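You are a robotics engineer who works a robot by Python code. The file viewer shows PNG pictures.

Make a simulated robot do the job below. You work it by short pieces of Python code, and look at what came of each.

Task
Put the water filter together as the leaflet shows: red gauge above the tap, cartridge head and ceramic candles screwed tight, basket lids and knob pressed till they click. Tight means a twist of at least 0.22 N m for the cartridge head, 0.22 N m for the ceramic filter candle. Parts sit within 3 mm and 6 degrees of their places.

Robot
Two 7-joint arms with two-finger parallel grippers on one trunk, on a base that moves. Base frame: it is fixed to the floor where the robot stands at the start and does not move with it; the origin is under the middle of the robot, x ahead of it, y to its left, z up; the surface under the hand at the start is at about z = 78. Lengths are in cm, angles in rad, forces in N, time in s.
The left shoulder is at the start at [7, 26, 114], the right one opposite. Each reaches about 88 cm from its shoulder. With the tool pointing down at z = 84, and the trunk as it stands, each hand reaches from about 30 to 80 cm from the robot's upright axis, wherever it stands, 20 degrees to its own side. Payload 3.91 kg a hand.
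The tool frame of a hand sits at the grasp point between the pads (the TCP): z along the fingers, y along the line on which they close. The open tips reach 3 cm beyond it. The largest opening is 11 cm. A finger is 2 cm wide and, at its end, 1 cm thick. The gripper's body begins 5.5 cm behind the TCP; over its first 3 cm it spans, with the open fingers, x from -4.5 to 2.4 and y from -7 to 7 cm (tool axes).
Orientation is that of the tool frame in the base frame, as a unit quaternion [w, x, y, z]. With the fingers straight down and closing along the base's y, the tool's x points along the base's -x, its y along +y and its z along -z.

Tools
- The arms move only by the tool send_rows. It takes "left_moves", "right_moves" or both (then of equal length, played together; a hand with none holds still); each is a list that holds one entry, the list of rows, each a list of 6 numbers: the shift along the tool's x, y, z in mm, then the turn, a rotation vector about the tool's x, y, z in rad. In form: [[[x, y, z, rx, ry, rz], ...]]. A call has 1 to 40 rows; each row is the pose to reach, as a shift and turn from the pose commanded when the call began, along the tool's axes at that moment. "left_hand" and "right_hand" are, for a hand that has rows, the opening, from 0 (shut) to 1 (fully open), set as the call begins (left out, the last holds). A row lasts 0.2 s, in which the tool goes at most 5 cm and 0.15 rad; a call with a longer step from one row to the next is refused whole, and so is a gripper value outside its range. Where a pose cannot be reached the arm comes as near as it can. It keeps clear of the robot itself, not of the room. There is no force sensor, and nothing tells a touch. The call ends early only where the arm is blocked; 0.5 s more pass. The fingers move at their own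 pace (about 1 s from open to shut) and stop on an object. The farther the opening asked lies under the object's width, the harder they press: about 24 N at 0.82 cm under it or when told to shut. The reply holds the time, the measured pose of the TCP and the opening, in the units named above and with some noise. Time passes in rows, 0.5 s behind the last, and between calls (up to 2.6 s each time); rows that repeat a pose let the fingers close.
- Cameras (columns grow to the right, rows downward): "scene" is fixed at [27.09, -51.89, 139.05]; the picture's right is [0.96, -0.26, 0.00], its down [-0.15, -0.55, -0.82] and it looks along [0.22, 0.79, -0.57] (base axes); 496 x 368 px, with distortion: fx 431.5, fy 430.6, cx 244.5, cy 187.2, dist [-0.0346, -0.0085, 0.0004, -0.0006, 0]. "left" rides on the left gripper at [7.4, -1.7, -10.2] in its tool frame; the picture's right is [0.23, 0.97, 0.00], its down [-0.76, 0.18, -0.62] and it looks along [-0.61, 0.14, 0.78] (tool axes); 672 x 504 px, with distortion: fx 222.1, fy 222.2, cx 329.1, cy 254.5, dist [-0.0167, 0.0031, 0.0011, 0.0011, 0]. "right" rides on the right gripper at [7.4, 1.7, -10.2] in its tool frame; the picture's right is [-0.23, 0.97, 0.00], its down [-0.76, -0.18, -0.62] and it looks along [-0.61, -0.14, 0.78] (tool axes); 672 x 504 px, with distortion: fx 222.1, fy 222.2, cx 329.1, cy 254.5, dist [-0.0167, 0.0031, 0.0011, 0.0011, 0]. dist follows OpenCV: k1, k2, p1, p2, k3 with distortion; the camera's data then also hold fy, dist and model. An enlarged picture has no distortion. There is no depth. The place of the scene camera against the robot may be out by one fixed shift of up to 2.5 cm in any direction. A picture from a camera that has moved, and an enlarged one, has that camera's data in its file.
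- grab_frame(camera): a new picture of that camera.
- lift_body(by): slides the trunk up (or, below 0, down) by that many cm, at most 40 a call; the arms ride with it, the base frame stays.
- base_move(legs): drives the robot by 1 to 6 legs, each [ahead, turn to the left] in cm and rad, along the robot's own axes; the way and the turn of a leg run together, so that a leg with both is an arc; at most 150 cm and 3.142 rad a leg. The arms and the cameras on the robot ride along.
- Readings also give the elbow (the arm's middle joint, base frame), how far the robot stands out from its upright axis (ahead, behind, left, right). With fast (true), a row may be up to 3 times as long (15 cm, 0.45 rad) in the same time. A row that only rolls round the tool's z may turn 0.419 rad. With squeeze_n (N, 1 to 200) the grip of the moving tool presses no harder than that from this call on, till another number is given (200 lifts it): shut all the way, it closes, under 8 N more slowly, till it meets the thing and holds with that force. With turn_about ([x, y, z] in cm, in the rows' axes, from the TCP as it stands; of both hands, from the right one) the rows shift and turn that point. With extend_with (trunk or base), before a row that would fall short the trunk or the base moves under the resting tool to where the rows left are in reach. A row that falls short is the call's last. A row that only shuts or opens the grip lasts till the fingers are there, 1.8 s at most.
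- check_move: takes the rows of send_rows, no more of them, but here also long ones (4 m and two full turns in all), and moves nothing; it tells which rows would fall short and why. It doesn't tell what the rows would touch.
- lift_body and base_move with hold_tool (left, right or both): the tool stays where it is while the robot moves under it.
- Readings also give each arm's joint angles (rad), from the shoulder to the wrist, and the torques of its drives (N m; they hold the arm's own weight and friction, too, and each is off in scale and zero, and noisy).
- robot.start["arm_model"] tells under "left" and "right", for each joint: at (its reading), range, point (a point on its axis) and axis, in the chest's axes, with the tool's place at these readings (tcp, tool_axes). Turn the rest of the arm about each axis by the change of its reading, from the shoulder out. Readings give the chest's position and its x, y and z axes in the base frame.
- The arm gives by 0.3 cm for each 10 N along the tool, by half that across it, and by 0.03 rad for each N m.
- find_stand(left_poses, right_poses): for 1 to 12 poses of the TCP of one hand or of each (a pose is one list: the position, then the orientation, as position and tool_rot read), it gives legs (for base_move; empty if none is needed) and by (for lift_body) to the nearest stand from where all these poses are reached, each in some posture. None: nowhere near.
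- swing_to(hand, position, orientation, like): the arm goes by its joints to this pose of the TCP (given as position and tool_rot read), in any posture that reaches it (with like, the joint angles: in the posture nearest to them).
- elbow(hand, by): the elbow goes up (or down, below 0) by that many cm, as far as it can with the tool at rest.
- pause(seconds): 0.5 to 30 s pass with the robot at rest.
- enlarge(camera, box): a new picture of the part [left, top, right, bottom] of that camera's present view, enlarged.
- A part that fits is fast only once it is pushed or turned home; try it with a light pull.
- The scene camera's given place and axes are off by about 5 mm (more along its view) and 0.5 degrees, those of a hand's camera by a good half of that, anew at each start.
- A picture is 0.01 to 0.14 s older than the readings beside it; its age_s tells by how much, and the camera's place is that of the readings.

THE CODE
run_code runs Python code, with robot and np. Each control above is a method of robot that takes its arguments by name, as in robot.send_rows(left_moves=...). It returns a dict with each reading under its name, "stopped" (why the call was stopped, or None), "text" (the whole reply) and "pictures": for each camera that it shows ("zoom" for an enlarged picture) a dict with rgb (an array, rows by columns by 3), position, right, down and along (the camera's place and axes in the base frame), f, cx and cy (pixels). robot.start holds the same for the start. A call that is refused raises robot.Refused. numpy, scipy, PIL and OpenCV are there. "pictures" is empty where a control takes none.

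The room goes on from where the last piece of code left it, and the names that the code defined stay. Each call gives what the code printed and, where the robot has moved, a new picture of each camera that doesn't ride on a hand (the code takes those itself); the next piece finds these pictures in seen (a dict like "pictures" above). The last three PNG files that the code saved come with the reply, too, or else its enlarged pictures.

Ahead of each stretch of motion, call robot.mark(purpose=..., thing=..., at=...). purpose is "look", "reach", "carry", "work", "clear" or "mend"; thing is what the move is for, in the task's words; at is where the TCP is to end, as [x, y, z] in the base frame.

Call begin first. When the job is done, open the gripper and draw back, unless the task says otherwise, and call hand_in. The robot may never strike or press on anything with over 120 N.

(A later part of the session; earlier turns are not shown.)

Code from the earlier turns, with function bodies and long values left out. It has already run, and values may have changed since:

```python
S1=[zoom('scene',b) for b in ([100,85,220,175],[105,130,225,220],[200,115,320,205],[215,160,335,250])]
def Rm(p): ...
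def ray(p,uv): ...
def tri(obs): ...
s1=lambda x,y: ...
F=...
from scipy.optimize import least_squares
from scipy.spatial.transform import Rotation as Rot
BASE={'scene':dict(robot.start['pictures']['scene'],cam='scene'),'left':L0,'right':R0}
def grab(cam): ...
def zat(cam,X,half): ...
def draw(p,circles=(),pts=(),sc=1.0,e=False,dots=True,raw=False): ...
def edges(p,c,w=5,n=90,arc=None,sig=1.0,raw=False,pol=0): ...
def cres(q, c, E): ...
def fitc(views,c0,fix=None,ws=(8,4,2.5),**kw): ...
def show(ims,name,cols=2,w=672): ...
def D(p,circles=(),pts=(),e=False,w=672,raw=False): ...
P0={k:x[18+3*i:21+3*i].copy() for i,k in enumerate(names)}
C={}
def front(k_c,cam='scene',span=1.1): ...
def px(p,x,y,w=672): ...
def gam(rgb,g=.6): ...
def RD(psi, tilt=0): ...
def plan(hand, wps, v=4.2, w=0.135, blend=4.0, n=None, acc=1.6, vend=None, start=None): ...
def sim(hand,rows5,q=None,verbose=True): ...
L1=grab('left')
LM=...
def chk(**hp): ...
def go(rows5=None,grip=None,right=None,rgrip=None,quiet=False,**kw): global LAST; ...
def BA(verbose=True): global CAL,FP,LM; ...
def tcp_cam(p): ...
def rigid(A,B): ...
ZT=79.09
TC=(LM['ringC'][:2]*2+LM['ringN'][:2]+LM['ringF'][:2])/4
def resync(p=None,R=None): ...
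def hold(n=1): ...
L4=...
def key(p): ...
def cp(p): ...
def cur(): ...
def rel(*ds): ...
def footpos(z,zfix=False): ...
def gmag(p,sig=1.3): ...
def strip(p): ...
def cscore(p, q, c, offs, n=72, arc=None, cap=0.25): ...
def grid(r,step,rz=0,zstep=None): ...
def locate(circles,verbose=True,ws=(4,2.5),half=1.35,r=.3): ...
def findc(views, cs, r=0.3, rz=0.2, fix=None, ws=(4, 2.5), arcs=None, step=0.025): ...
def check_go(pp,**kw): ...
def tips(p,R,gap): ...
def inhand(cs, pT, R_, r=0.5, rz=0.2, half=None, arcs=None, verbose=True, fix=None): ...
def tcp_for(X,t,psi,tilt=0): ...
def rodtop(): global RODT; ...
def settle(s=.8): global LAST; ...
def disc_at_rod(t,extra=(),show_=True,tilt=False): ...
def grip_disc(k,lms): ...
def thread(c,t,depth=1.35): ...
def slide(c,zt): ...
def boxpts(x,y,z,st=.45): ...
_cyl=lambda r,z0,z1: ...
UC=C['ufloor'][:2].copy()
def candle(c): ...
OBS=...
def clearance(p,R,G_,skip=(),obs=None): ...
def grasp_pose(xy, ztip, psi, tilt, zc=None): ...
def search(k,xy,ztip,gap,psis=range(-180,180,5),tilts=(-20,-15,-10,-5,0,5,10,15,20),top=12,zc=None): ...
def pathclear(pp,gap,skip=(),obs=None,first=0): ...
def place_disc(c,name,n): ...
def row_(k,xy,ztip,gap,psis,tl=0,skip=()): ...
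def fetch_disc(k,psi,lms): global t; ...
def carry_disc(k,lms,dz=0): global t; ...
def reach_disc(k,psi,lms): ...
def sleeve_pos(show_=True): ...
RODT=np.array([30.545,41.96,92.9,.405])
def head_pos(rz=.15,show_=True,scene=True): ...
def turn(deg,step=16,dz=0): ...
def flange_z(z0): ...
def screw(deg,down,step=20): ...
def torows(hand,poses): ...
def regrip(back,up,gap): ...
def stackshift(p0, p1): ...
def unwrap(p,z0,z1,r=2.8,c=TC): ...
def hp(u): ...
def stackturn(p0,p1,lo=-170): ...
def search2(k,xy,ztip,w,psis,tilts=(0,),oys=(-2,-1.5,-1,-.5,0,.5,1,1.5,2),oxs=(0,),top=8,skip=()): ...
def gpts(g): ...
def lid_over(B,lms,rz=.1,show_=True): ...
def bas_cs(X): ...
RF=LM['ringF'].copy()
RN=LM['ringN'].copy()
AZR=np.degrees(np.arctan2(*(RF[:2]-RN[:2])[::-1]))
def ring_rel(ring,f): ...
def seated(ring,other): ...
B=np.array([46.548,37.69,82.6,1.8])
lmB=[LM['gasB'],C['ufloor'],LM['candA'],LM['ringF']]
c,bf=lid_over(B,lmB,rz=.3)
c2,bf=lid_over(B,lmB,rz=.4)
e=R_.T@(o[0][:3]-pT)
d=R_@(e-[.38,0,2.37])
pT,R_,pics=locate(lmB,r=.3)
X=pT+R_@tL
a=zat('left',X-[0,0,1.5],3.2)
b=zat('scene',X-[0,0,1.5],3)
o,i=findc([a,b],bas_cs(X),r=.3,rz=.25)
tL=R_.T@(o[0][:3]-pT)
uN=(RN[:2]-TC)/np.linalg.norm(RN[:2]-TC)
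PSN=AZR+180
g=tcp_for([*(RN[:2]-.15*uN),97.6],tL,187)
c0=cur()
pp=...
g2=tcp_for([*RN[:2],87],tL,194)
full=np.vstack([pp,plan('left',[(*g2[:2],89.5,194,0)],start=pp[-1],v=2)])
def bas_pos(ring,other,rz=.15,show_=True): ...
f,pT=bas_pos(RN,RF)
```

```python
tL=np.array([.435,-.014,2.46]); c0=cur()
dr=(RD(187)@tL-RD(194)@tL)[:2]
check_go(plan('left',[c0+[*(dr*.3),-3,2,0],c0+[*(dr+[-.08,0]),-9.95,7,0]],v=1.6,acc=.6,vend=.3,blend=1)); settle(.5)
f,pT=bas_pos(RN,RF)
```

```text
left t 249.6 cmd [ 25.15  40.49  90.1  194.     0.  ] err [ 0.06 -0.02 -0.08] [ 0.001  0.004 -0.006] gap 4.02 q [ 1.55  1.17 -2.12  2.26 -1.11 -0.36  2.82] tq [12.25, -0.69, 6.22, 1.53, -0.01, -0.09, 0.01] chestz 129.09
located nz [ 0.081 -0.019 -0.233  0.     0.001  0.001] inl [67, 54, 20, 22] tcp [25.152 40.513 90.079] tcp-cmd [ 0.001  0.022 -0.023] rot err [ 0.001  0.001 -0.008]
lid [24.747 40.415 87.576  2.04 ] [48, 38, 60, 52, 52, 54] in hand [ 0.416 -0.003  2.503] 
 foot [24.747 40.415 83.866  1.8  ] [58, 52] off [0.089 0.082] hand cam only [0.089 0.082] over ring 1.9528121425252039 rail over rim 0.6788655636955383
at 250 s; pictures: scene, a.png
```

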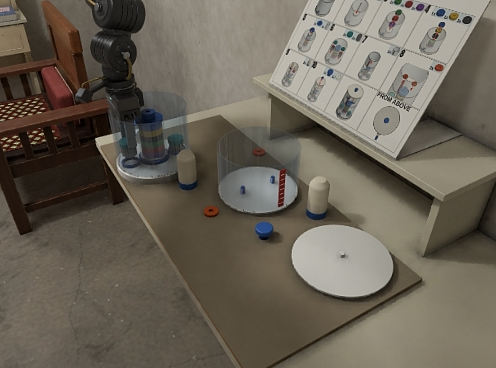

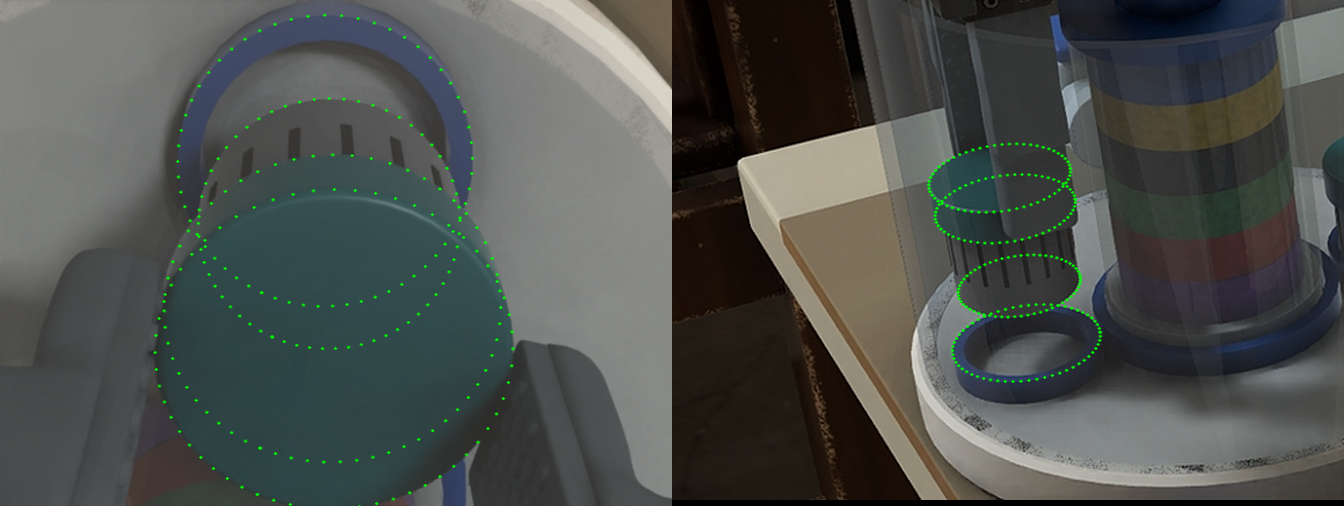

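```python
go(rel((-.04,-.03,-.2),(-.055,-.04,-.42))); settle(.6)
f,pT=bas_pos(RN,RF,show_=False); ring_rel(RN,f)
```

```text
left t 250.9 cmd [ 25.1   40.45  89.68 194.     0.  ] err [ 0.01  0.07 -0.21] [ 0.001  0.004 -0.006] gap 4.02 q [ 1.53  1.16 -2.12  2.25 -1.1  -0.36  2.81] tq [12.4, -0.32, 6.23, 1.5, 0.03, -0.09, 0.0] chestz 129.09
located nz [ 0.148 -0.023 -0.106  0.001  0.    -0.001] inl [67, 54, 31, 25] tcp [25.138 40.426 89.655] tcp-cmd [ 0.042 -0.025 -0.027] rot err [ 0.002  0.002 -0.007]
lid [24.734 40.338 87.141  2.04 ] [47, 38, 54, 57, 44, 60] in hand [0.41  0.004 2.514] 
 foot [24.734 40.338 83.431  1.8  ] [55, 54] off [0.076 0.005] hand cam only [0.076 0.005] over ring 1.5170785113990775 rail over rim 0.25455131179580803
left ring [24.658 40.333 81.914  2.2  ] [64, 51] foot [24.734 40.338 83.431  1.8  ] [55] off [0.076 0.005]
scene ring [24.66  40.289 81.914  2.2  ] [78, 67] foot [24.719 40.342 83.431  1.8  ] [64] off [0.059 0.053]
at 252 s; pictures: scene, a.png
```

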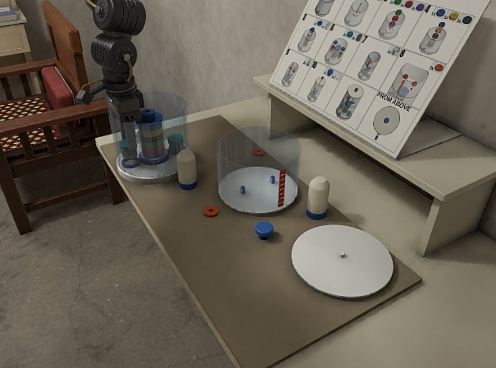

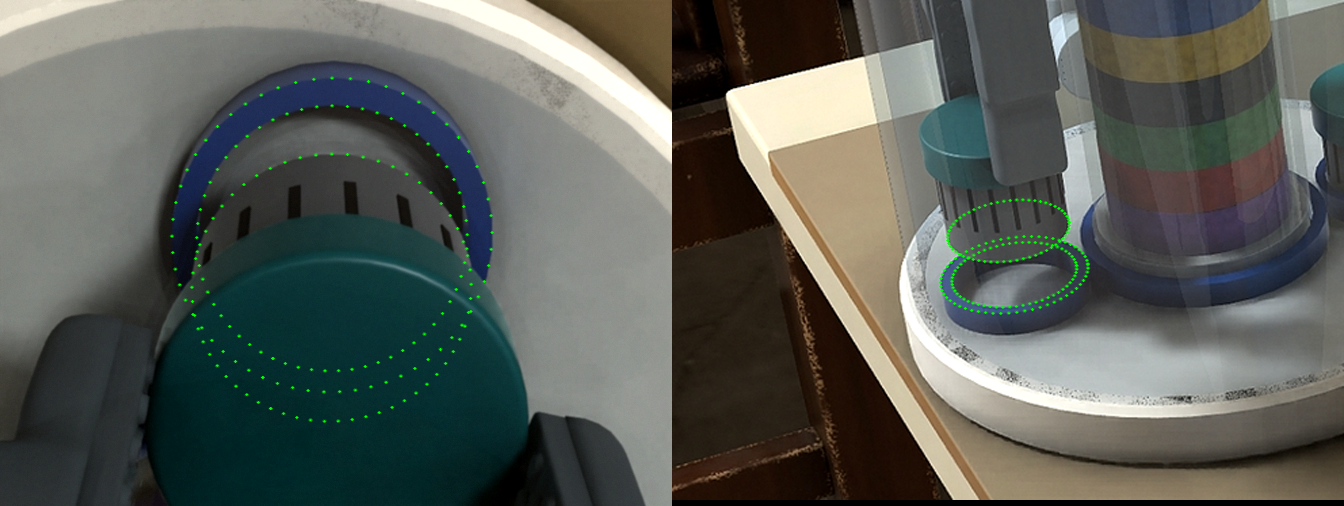

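```python
go(rel((-.045,0,-.03))); settle(.5)
tL=np.array([.412,0,2.51])
f,pT=bas_pos(RN,RF,show_=False); ring_rel(RN,f)
if np.linalg.norm(f[:2]-RN[:2]-[.012,0])<.048:
    robot.mark(purpose='clear',thing='mineral basket',at=[*cur()[:2],101])
    go(hold(),grip=4.8); settle(.5); seated(RN,RF)
```

```text
left t 251.8 cmd [ 25.05  40.45  89.65 194.     0.  ] err [ 0.06  0.06 -0.17] [ 0.001  0.004 -0.006] gap 4.02 q [ 1.53  1.16 -2.12  2.25 -1.1  -0.36  2.81] tq [12.87, 0.21, 6.53, 1.63, -0.05, -0.03, 0.04] chestz 129.09
located nz [ 0.156 -0.019 -0.1   -0.    -0.     0.   ] inl [62, 47, 35, 27] tcp [25.146 40.434 89.66 ] tcp-cmd [ 0.095 -0.017  0.008] rot err [ 0.001  0.002 -0.006]
lid [24.737 40.338 87.155  2.04 ] [50, 40, 64, 61, 50, 68] in hand [ 0.416 -0.001  2.505] 
 foot [24.737 40.338 83.445  1.8  ] [65, 62] off [0.079 0.005] hand cam only [0.079 0.005] over ring 1.5315200445996595 rail over rim 0.2595573624452072
left ring [24.658 40.333 81.914  2.2  ] [65, 52] foot [24.737 40.338 83.445  1.8  ] [58] off [0.079 0.005]
scene ring [24.659 40.294 81.914  2.2  ] [81, 72] foot [24.727 40.322 83.445  1.8  ] [62] off [0.068 0.028]
at 252 s; pictures: scene, a.png
```

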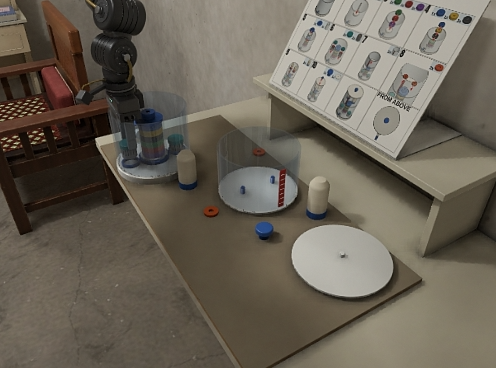

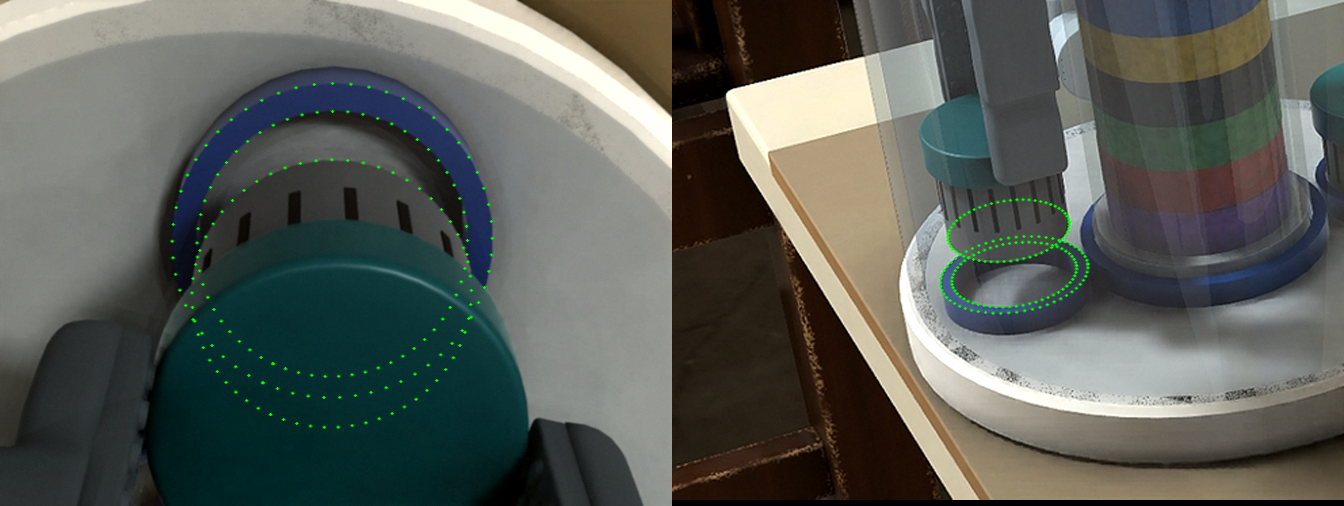

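```python
go(rel((-.05,0,0))); settle(.5)
f,pT=bas_pos(RN,RF,show_=False); ring_rel(RN,f)
if np.linalg.norm(f[:2]-RN[:2]-[.008,0])<.048:
    robot.mark(purpose='clear',thing='mineral basket',at=[*cur()[:2],101])
    go(hold(),grip=4.8); settle(.5); seated(RN,RF)
```

```text
left t 252.9 cmd [ 25.    40.45  89.65 194.     0.  ] err [ 0.15 -0.05 -0.21] [ 0.001  0.004 -0.006] gap 4.02 q [ 1.53  1.16 -2.13  2.25 -1.1  -0.37  2.81] tq [12.22, -0.54, 6.32, 1.67, 0.0, -0.08, 0.08] chestz 129.09
located nz [ 0.154 -0.03  -0.228 -0.     0.001  0.001] inl [68, 47, 25, 27] tcp [25.029 40.398 89.628] tcp-cmd [ 0.028 -0.053 -0.023] rot err [-0.002  0.002 -0.005]
lid [24.627 40.284 87.107  2.04 ] [22, 37, 57, 60, 45, 47] in hand [ 0.411 -0.012  2.523] 
 foot [24.627 40.284 83.397  1.8  ] [57, 45] off [-0.031 -0.049] hand cam only [-0.031 -0.049] over ring 1.4830029203704953 rail over rim 0.22816372881671043
left ring [24.658 40.333 81.914  2.2  ] [71, 50] foot [24.627 40.284 83.397  1.8  ] [52] off [-0.031 -0.049]
scene ring [24.659 40.289 81.914  2.2  ] [80, 70] foot [24.609 40.283 83.397  1.8  ] [60] off [-0.05  -0.005]
at 253 s; pictures: scene, a.png
```

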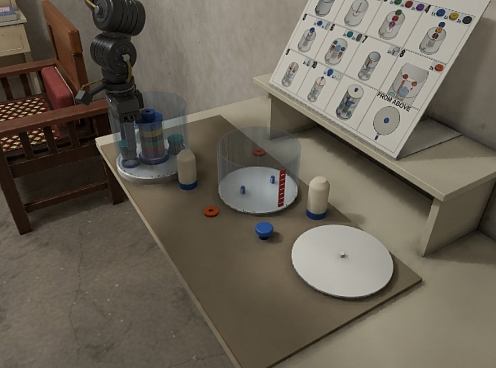

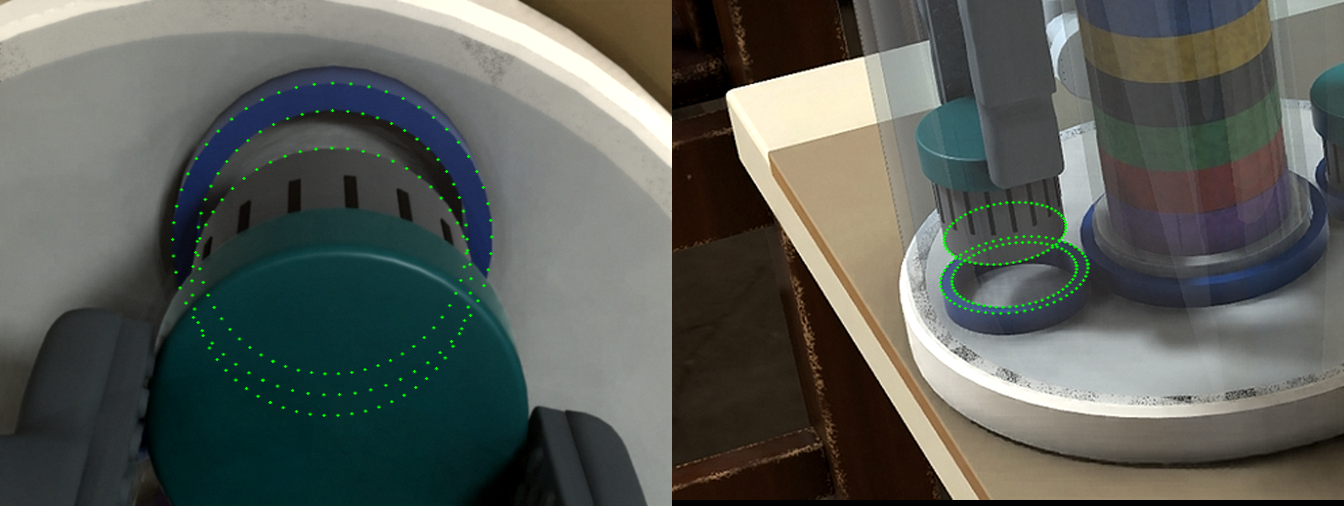

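```python
go(rel((.035,.035,0))); settle(.5)
f,pT=bas_pos(RN,RF,show_=False); ring_rel(RN,f)
if np.linalg.norm(f[:2]-RN[:2]-[.012,0])<.055:
    robot.mark(purpose='clear',thing='mineral basket',at=[*cur()[:2],101])
    go(hold(),grip=4.8); settle(.5); seated(RN,RF)
```

```text
left t 253.8 cmd [ 25.04  40.49  89.65 194.     0.  ] err [ 0.22 -0.16 -0.11] [ 0.001  0.004 -0.006] gap 4.02 q [ 1.53  1.16 -2.12  2.25 -1.1  -0.37  2.81] tq [13.01, -0.51, 6.51, 1.48, -0.1, 0.05, 0.08] chestz 129.09
located nz [ 0.013 -0.032 -0.168  0.    -0.001  0.   ] inl [64, 52, 34, 32] tcp [25.149 40.364 89.614] tcp-cmd [ 0.113 -0.122 -0.037] rot err [ 0.002  0.001 -0.005]
lid [24.728 40.26  87.159  2.04 ] [48, 35, 50, 71, 51, 51] in hand [ 0.433 -0.007  2.455] 
 foot [24.728 40.26  83.449  1.8  ] [54, 50] off [ 0.07  -0.073] hand cam only [ 0.07  -0.073] over ring 1.5356323643673022 rail over rim 0.2141192328399626
left ring [24.658 40.333 81.914  2.2  ] [64, 57] foot [24.741 40.265 83.449  1.8  ] [57] off [ 0.083 -0.068]
scene ring [24.66  40.292 81.914  2.2  ] [80, 74] foot [24.724 40.29  83.449  1.8  ] [65] off [ 0.064 -0.003]
at 254 s; pictures: scene, a.png
```

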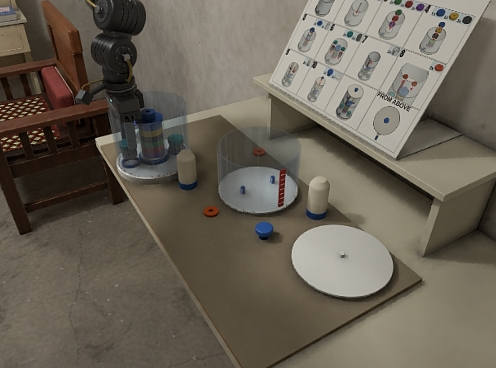

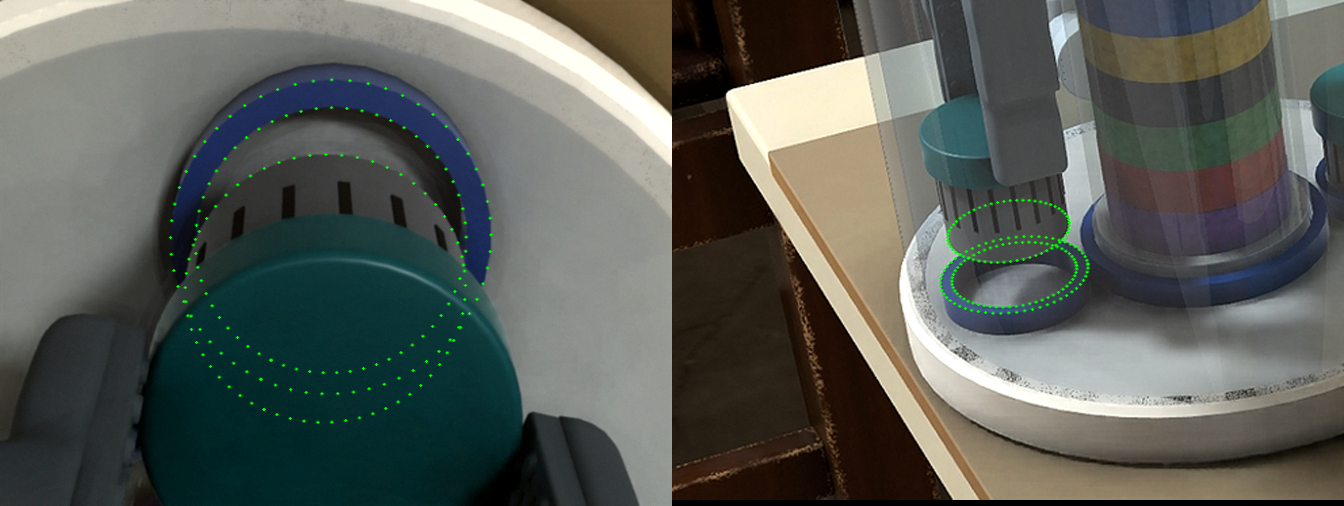

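```python
def off_now(ring):
    f,pT=bas_pos(ring,None,show_=False)
    a=zat('left',[*ring[:2],82.7],2.8); b=zat('scene',[*ring[:2],82.7],2.8); o_=[]
    for v in (a,b):
        o,i=findc([v],[ring,np.r_[ring[:3],1.86]],r=.1,rz=0,fix=[2],step=.02); of,i2=findc([v],[f],r=.06,rz=0,fix=[2],step=.02); o_.append(of[0][:2]-o[0][:2])
    e=np.array([o_[0][0]*.3+o_[1][0]*.7,o_[0][1]]); print('OFF',e); return e
for k in range(3):
    go(rel((-.03,.025,0) if k==0 else (*np.clip(-.5*e,-.04,.04),0))); settle(.5); e=off_now(RN)
    if np.linalg.norm(e)<.052:
        robot.mark(purpose='clear',thing='mineral basket',at=[*cur()[:2],101])
        go(hold(),grip=4.8); settle(.5); seated(RN,RF); break
```

```text
left t 254.7 cmd [ 25.01  40.51  89.65 194.     0.  ] err [ 0.07 -0.14 -0.02] [ 0.001  0.004 -0.006] gap 4.02 q [ 1.53  1.16 -2.12  2.25 -1.1  -0.37  2.81] tq [12.08, 0.17, 6.2, 1.9, 0.03, -0.09, -0.01] chestz 129.09
located nz [ 0.063 -0.097 -0.214  0.     0.001 -0.001] inl [60, 51, 28, 24] tcp [25.025 40.376 89.698] tcp-cmd [ 0.019 -0.134  0.047] rot err [ 0.002 -0.001 -0.007]
lid [24.641 40.285 87.15   2.04 ] [21, 40, 60, 60, 44, 64] in hand [ 0.398 -0.003  2.548] 
 foot [24.641 40.291 83.44   1.8  ] [57, 71] off [-0.017 -0.042] hand cam only [-0.013 -0.045] over ring 1.526031601243588 rail over rim 0.2984113600669076
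OFF [-0.021 -0.042]
left t 256.0 cmd [ 25.01  40.51  89.65 194.     0.  ] err [ 0.07 -0.13 -0.05] [ 0.002  0.002 -0.002] gap 4.84 q [ 1.53  1.16 -2.12  2.25 -1.1  -0.37  2.81] tq [12.37, 0.2, 6.36, 1.45, -0.05, -0.02, 0.04] chestz 129.09
located nz [ 0.121 -0.013 -0.108  0.001 -0.001 -0.   ] inl [34, 30, 60] tcp [25.049 40.393 89.621] tcp-cmd [ 0.043 -0.118 -0.03 ] rot err [ 0.003  0.001 -0.003]
lid [24.631 40.289 84.888  2.04 ] [52, 31, 65, 52] off [-0.027 -0.044]
at 257 s; pictures: scene, a.png
```

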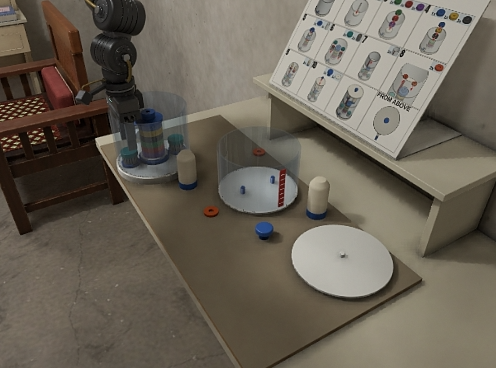

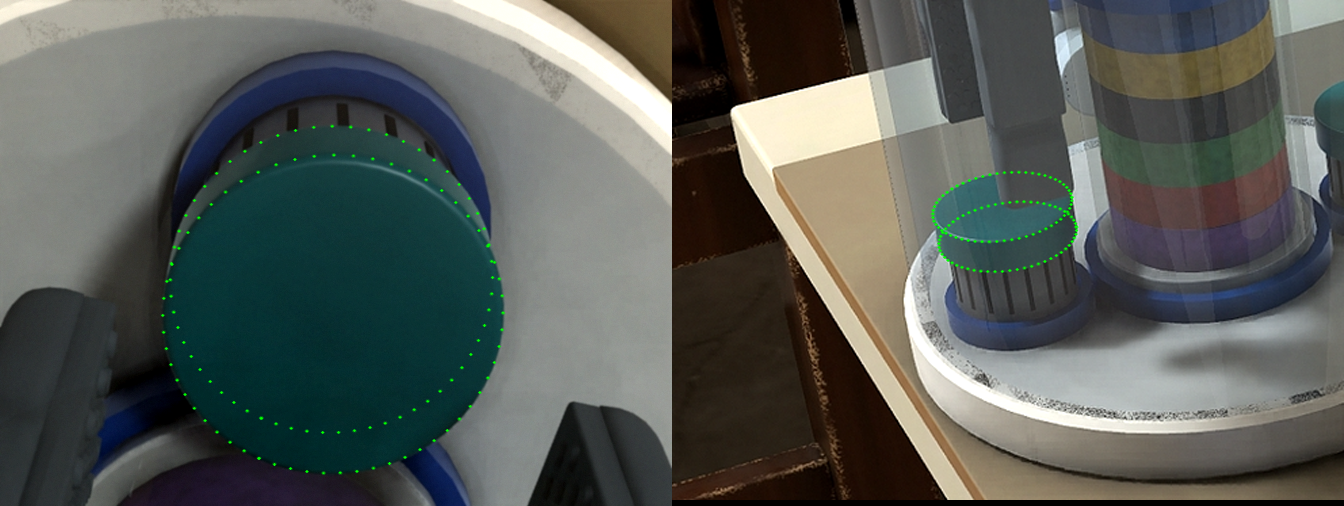

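```python
grab('scene')
b=zat('scene',[*UC,82],11); ou,i=findc([b],[C['ufloor']],r=.3,rz=0,fix=[2]); print(ou,i)
g1=zat('scene',[54.5,14.7,82],2); g2=zat('scene',[54.5,14.7,88],2); g3=zat('scene',[46,16.5,80],2)
tp=zat('scene',[27.5,52.5,85],3)
show([gam(g1['rgb']),gam(g2['rgb']),gam(g3['rgb']),gam(tp['rgb'])],'a.png')
show([D(L4),D(L1)],'b.png')
```

```text
[array([52.045, 23.394, 80.279,  9.063])] [91]
at 257 s; pictures: a.png, b.png
```

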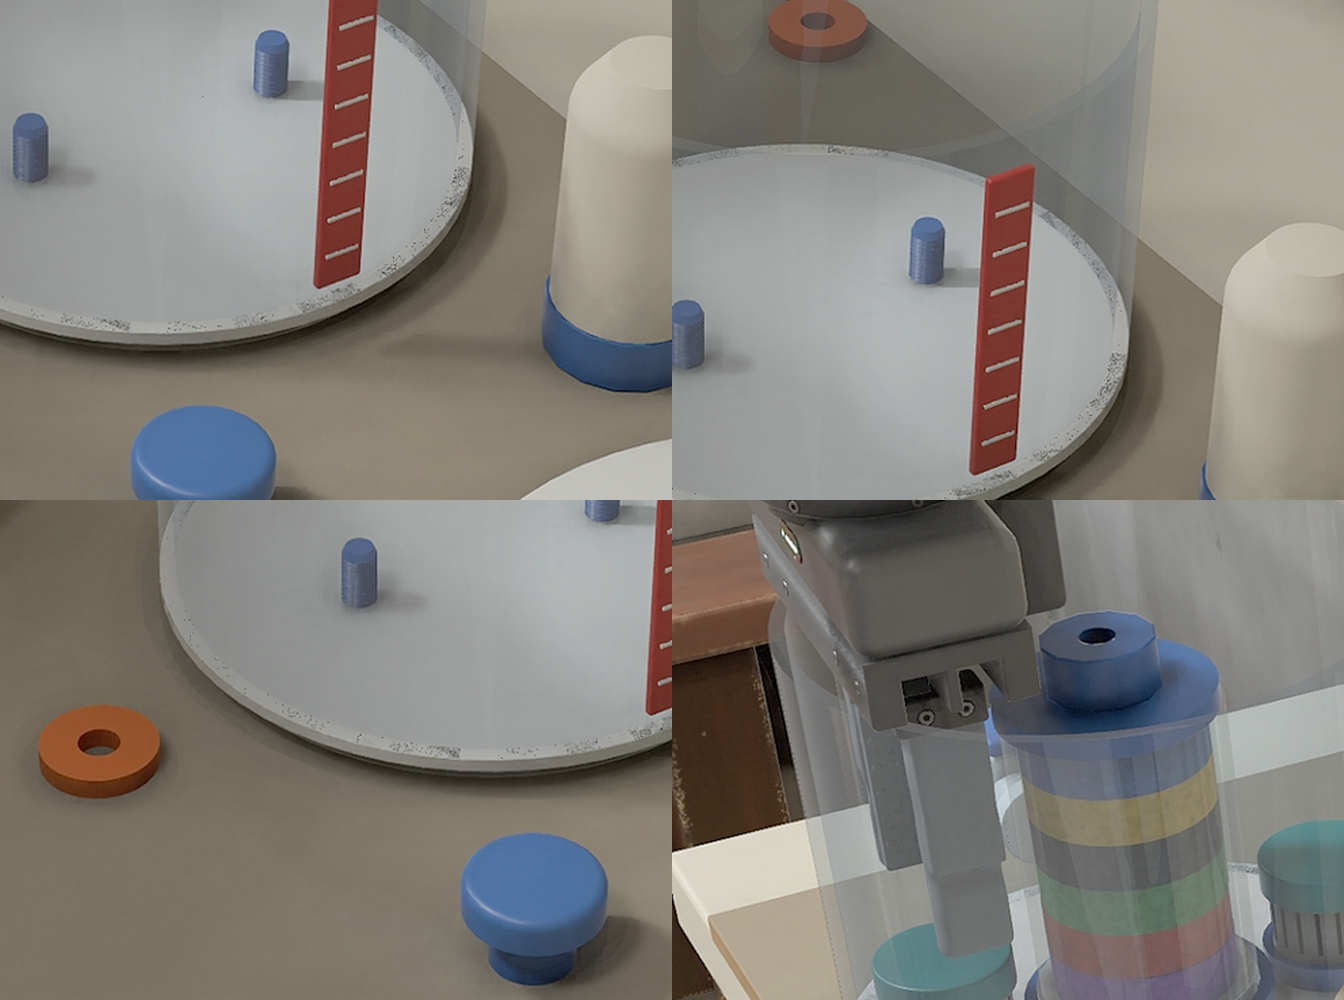

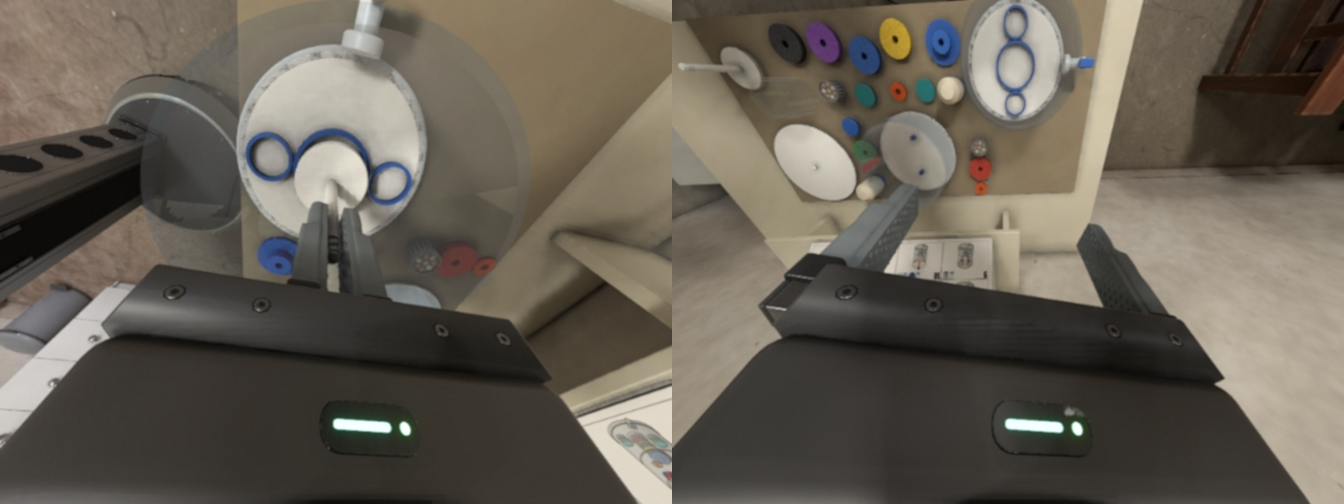

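```python
UC=np.array([52.045,23.395])
def oncyl(p,uv,c,R):
    q=cp(p); r=ray(q,uv); o=q['position']; d=o[:2]-c; A=r[:2]@r[:2]; Bq=d@r[:2]; s=(-Bq-np.sqrt(Bq*Bq-A*(d@d-R*R)))/A; return o+s*r
az=lambda X,c:np.degrees(np.arctan2(X[1]-c[1],X[0]-c[0]))
for u in [(1012-672,210),(1005-672,327),(997-672,440)]:
    X=oncyl(g2,px(g2,*u),UC,9.3); print('gauge',X,az(X,UC))
sA=tri([(cp(p),u) for p,u in F['studA']])[0]; 
zs_=[zat('scene',[48.14,22.3,81.5],1.5),zat('scene',[55.9,24.5,81.5],1.5)]; ST=[]
for z_,X in zip(zs_,(P0['studA'],P0['studB'])):
    c,e=fitc([z_],[*X[:2],82.05,.4],fix=[2],ws=(5,3,2)); cb,e2=fitc([z_],[*c[:2],80.28,.5],fix=[2,3],arc=front(c),ws=(4,2)); print('stud top',c,e,'foot',cb); ST.append(c)
print('stud line',az(ST[1],ST[0]),np.linalg.norm(ST[1][:2]-ST[0][:2]),(ST[0]+ST[1])/2)
X,e=tri([(cp(L1),(1085-672,63)),(cp(S1[0]),s1(223,233)[1])]); print('tap',X,e,az(X,TC))
fl,e=fitc([g3],[*UC,79.9,9.06],fix=[0,1,3],arc=front([*UC,0],span=.5),ws=(4,2)); print('flange bottom',fl)
sk,e=fitc([g3],[*UC,ZT,8.55],fix=[0,1,2],arc=front([*UC,0],span=.4),ws=(3,2)); print('skirt',sk)
show([D(g3,[ou[0],fl,sk],e=True),D(zs_[0],ST)],'a.png')
def tankrows(c0,c1,a0,a1,ztcp,RG=8.85):
    pass
AL=160.; u=lambda a:np.array([np.cos(np.radians(a)),np.sin(np.radians(a))])
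gp=np.r_[UC+8.85*u(AL),87.6]
c0=cur()
p1=plan('left',[c0+[.1,0,10.8,-8,0]],v=3.5,acc=1.0)
p2=plan('left',[(*(p1[-1][:2]+[3,-1]),102,170,0),(*gp[:2],100,AL-90,0),(*gp,AL-90,0)],blend=[3,5],vend=.8,start=p1[-1])
def tank2tcp(rows,ofs):
    out=rows.copy()
    for r in out: r[:3]=r[:3]-RD(r[3],r[4])@ofs
    return out
ofs=RD(AL-90).T@(np.r_[UC,80.28]-gp); print(ofs)
p3=tank2tcp(plan('left',[(*UC,93,AL-90-8,0),(*(UC+[-4,3]),100,AL-90-45,0),(*TC,100,AL-270,0),(*TC,97,AL-270,0)],start=(*UC,80.28,AL-90,0),v=3.2,w=.13,blend=[3,4,1.5],acc=.7,vend=.6),ofs)
print(len(p1),len(p2),len(p3)); allp=np.vstack([p1,p2,p3]); chk(left=allp[::2][:40]); q=sim('left',allp); print(p3[-1])
```

```text
gauge [54.522 14.431 89.321] -74.55147911446481
gauge [54.53  14.433 85.712] -74.5031536823645
gauge [54.499 14.425 82.073] -74.70265788709587
stud top [48.209 22.373 82.05   0.39 ] 0.02798483983974366 foot [48.218 22.415 80.28   0.5  ]
stud top [55.922 24.478 82.05   0.392] 0.0497917121078434 foot [55.914 24.5   80.28   0.5  ]
stud line 15.267140729837662 7.995533983890371 [52.065 23.425 82.05   0.391]
tap [27.301 53.845 85.271] [0.13, 0.13] 105.2150608236932
flange bottom [52.045 23.395 79.906  9.06 ]
skirt [52.045 23.395 79.09   8.648]
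[-0.    8.85  7.32]
7 22 33
every row is in reach
left 62 q [ 2.124  0.863 -2.387  1.986 -1.091  0.174 -2.471] elbow [ 22.742  53.207 140.978] err 0.0001
[  38.848   38.941  104.32  -110.       0.   ]
at 257 s; pictures: scene, a.png
```

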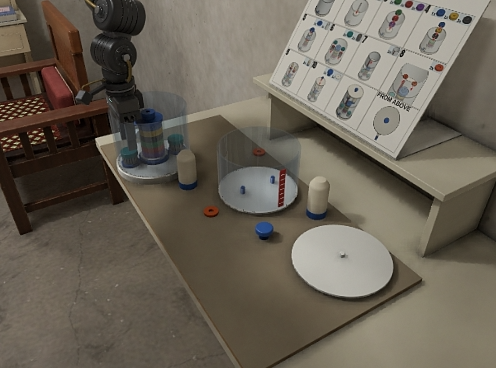

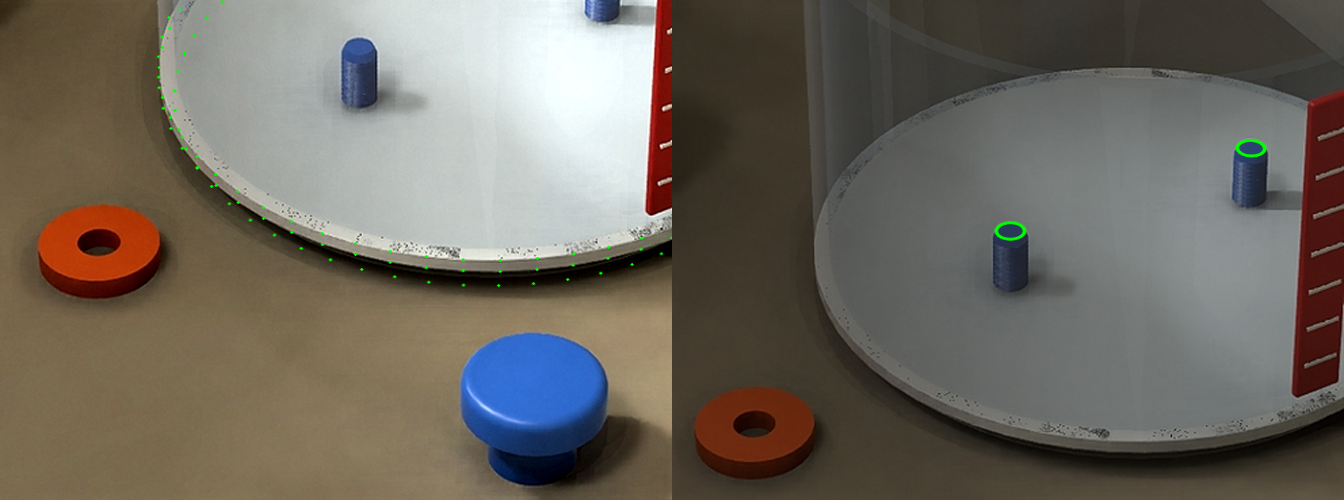

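```python
check_go(p1)
robot.mark(purpose='reach',thing='upper tank',at=[float(v) for v in gp])
print(pathclear(p2,3.0,skip=('upper',),first=2))
check_go(p2,grip=3.0)
UF=np.array([*UC,80.28,9.06]); UR=[np.array([*UC,91.35,9.065]),np.array([*UC,91.35,8.625])]
pT,R_,pics=locate([LM['candA'],UF,ST[0],ST[1],RF,LM['gasB']],r=.3); print('tank in tool',R_.T@(UF[:3]-pT)); grab('scene')
show([D(BASE['left'],[UF]+UR),D(zat('scene',[*gp[:2],87],8),[UF]+UR,tips(pT,R_,3))],'a.png')
```

```text
left t 258.4 cmd [ 25.11  40.51 100.45 186.     0.  ] err [-0.21  0.1  -0.04] [-0.002  0.004  0.003] gap 4.84 q [ 1.93  1.23 -2.12  2.45 -1.35 -0.08  2.86] tq [11.02, -5.52, 6.69, 0.08, 0.03, -0.07, 0.02] chestz 128.86
(2.46, 'candA', 21)
left t 263.2 cmd [43.73 26.42 87.6  70.    0.  ] err [ 0.04 -0.13 -0.06] [-0.003  0.    -0.002] gap 3.01 q [ 1.55  0.54 -2.12  1.67 -1.02 -0.07  0.76] tq [22.46, -0.18, 7.72, 0.28, 0.0, -0.12, 0.08] chestz 129.15
located nz [-0.08  -0.017 -0.042 -0.002  0.001 -0.   ] inl [95, 77, 20, 11] tcp [43.777 26.404 87.614] tcp-cmd [ 0.049 -0.018  0.014] rot err [-0.001  0.001 -0.002]
tank in tool [0.028 8.802 7.329]
at 263 s; pictures: scene, a.png
```

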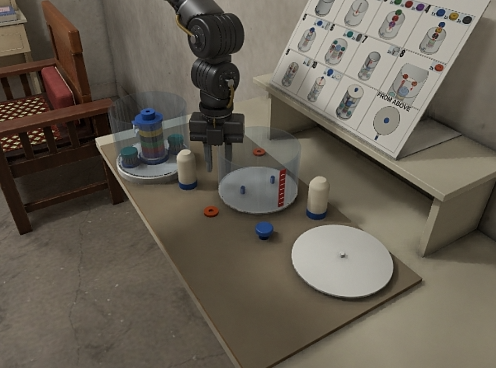

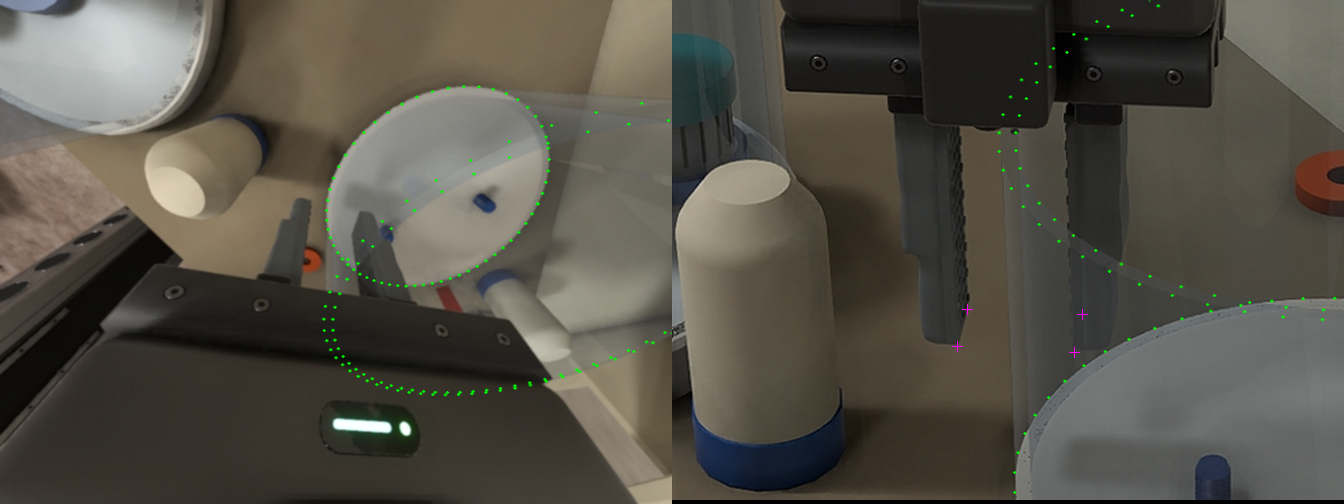

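```python
def camin(q,Rb,tb):
    # camera q seen from a body whose pose is X=Rb x+tb
    o=dict(q); o['position']=Rb.T@(np.array(q['position'])-tb); o['right'],o['down'],o['along']=Rm(q)@Rb; return o
def fitbody(items,Rb,tb,ws=(10,6,3,2.5),prior=(1.,.1),r=0):
    # items: (picture, circle in body axes[, arc])
    Rb=Rb.copy();tb=np.array(tb,float)
    if r:
        offs=grid(r,.05,r*.7,.1); S=sum(cscore(it[0],camin(cp(it[0]),Rb,tb),np.array(it[1],float),offs) for it in items); tb=tb+Rb@offs[S.argmax()]
    v=np.zeros(6); pose=lambda v:(Rot.from_rotvec(v[3:]).as_matrix()@Rb,tb+v[:3])
    for w in ws:
        R1,t1=pose(v); Es=[]
        for it in items:
            p,c=it[0],np.array(it[1],float); q=camin(cp(p),R1,t1); q['_g']=p.get('_g'); q['_sig']=p.get('_sig')
            E=edges(q,c,w,n=90,arc=it[2] if len(it)>2 else None,raw=True); p['_g']=q['_g']; p['_sig']=q['_sig']
            if len(E)>5: Es.append((cp(p),c,E))
        def rr(v):
            R1,t1=pose(v); e=np.concatenate([cres(camin(q,R1,t1),c,E) for q,c,E in Es])
            return np.r_[v[:3]/prior[0],v[3:]/prior[1],np.sign(e)*np.sqrt(np.log1p((e/(.7 if w<4 else 1.5))**2))*.6]
        v=least_squares(rr,v,x_scale=[.1]*3+[.01]*3).x
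    R1,t1=pose(v); return R1,t1,[int(100*np.sum(np.abs(cres(camin(q,R1,t1),c,E))<1)/90) for q,c,E in Es]
def Db(p,cs,Rb,tb,extra=(),e=False):
    im=draw(camin(cp(p),Rb,tb),cs,sc=672/p['rgb'].shape[1],e=e,raw=True)
    return im if not len(extra) else draw(dict(cp(p),rgb=im,f=cp(p)['f']*672/p['rgb'].shape[1],cx=(p['cx']+.5)*672/p['rgb'].shape[1]-.5,cy=(p['cy']+.5)*672/p['rgb'].shape[1]-.5),extra,raw=True)
Rz=lambda a:Rot.from_rotvec([0,0,np.radians(a)]).as_matrix()
UB=dict(floor=[0,0,0,9.06],rimo=[0,0,11.07,9.065],rimi=[0,0,11.07,8.625],sA=[-4,0,1.77,.39],sB=[4,0,1.77,.39])
def tankpose(Rb,tb,show_=True,extra=(),r=.4,ws=(6,3,2.5)):
    grab('scene'); a=zat('left',tb,10.5); b=zat('scene',tb,10.5); b2=zat('scene',tb+Rb@[0,0,11],10.5)
    it=[(a,UB['floor']),(b,UB['floor']),(b2,UB['rimo']),(b2,UB['rimi'])]
    R1,t1,i=fitbody(it,Rb,tb,r=r,ws=ws)
    s=[zat('scene',t1+R1@UB[k][:3],1.5) for k in ('sA','sB')]
    R1,t1,i=fitbody(it+[(s[0],UB['sA']),(s[1],UB['sB'])],R1,t1,ws=(4,2.5))
    print('tank',t1,'axis',R1[:,2],'stud line',np.degrees(np.arctan2(R1[1,0],R1[0,0])),i)
    if show_: show([Db(p,list(UB.values()),R1,t1,extra) for p in (a,b,b2,s[0])],'a.png')
    return R1,t1
r=go(hold(),grip=0,squeeze_n=200)
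robot.mark(purpose='carry',thing='upper tank',at=[38.85,38.9,102.6])
go(rel((0,0,.3),(0,0,.8),(0,0,1.4),(0,0,1.8))); settle(.5)
pT,R_,pics=locate([LM['candA'],RF,LM['ringC']],r=.3)
RU,tU=tankpose(Rz(15.3),np.r_[UC,81.8],r=.6,ws=(12,6,3,2.5)); print('in tool',R_.T@(tU-pT),R_.T@RU[:,2])
```

```text
left t 264.0 cmd [43.73 26.42 87.6  70.    0.  ] err [ 0.05 -0.14 -0.06] [-0.002 -0.001 -0.002] gap 0.49 q [ 1.55  0.54 -2.12  1.67 -1.02 -0.07  0.76] tq [22.41, -0.95, 7.3, -0.13, -0.11, 0.1, 0.11] chestz 129.15
left t 265.2 cmd [43.73 26.42 89.4  70.    0.  ] err [ 0.1  -0.06 -0.02] [ 0.001  0.006 -0.004] gap 0.49 q [ 1.58  0.55 -2.1   1.7  -1.05 -0.05  0.78] tq [24.62, -0.38, 9.25, -0.18, 0.05, -0.17, 0.06] chestz 129.14
located nz [ 0.053  0.022 -0.037  0.001 -0.001  0.   ] inl [91, 12] tcp [43.752 26.346 89.47 ] tcp-cmd [ 0.023 -0.076  0.07 ] rot err [-0.     0.005 -0.003]
tank [51.96  23.379 82.124] axis [ 0.005 -0.001  1.   ] stud line 15.709814055828899 [73, 61, 70, 67, 86, 82]
in tool [0.059 8.759 7.309] [-0.001  0.001 -1.   ]
at 266 s; pictures: scene, a.png
```

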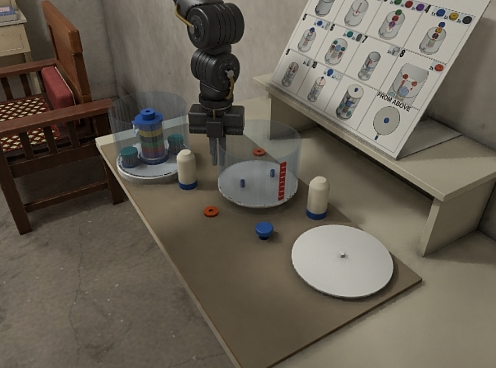

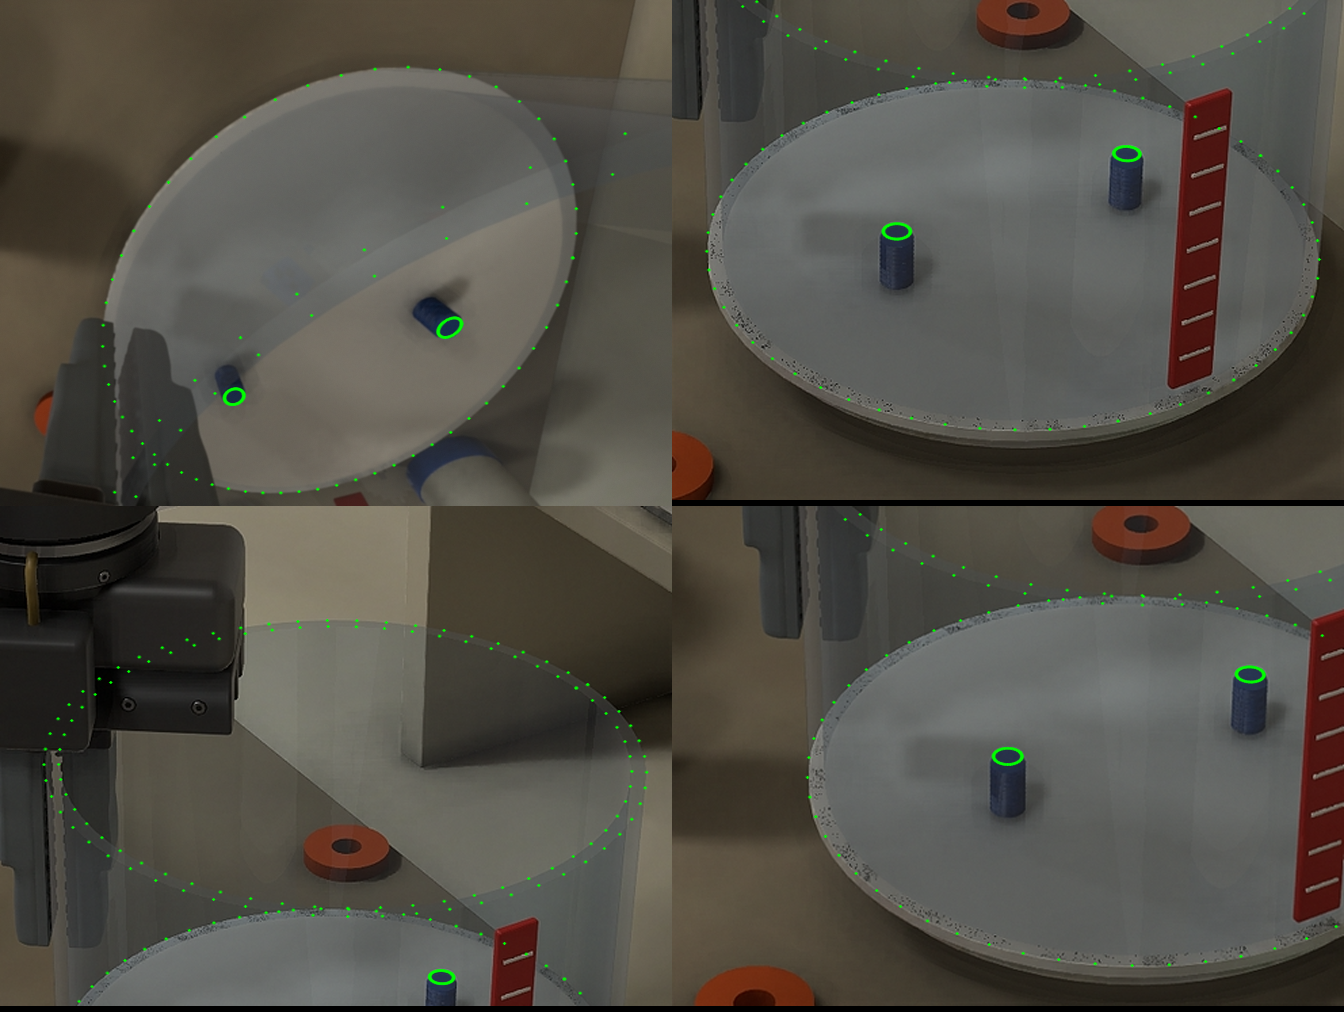

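```python
ofs=np.array([0.05,8.77,7.31]); c0=cur(); s0=np.r_[c0[:3]+RD(70)@ofs,70,0]; OBS.pop('upper')
p3=tank2tcp(plan('left',[(*s0[:2],93,62,0),(*(UC+[-4,3]),100,25,0),(*TC,100,-110.1,0),(*TC,96.8,-110.1,0)],start=s0,v=3.2,w=.13,blend=[3,4,1.5],acc=.7,vend=.6),ofs)
print(len(p3),pathclear(p3,.5))
check_go(p3); settle(.6)
LRIM=np.array([*TC,94.9,9.07])
pT,R_,pics=locate([LM['candB'],LM['gasB'],LM['candA'],LM['gasA']],r=.3)
RU,tU=tankpose(Rz(195.55),pT+R_@ofs,r=.3,extra=[LRIM]); print('off',tU[:2]-TC,'in tool',R_.T@(tU-pT))
```

```text
32 (4.2, 'candA', 0)
left t 272.5 cmd [  38.78   39.    104.11 -110.1     0.  ] err [ 0.19  0.09 -0.13] [-0.001  0.002  0.003] gap 0.49 q [ 2.05  0.92 -2.24  2.   -1.2   0.15 -2.48] tq [18.09, -6.43, 8.55, -1.06, -0.15, 0.12, 0.06] chestz 128.9
located nz [ 0.122 -0.013  0.024 -0.    -0.003 -0.001] inl [94, 94] tcp [ 38.844  39.159 104.062] tcp-cmd [ 0.059  0.158 -0.048] rot err [-0.002  0.004  0.004]
tank [30.523 42.094 96.739] axis [0.004 0.006 1.   ] stud line -163.9069109018062 [75, 82, 57, 55, 86, 91]
off [-0.009  0.126] in tool [0.044 8.799 7.351]
at 273 s; pictures: scene, a.png
```

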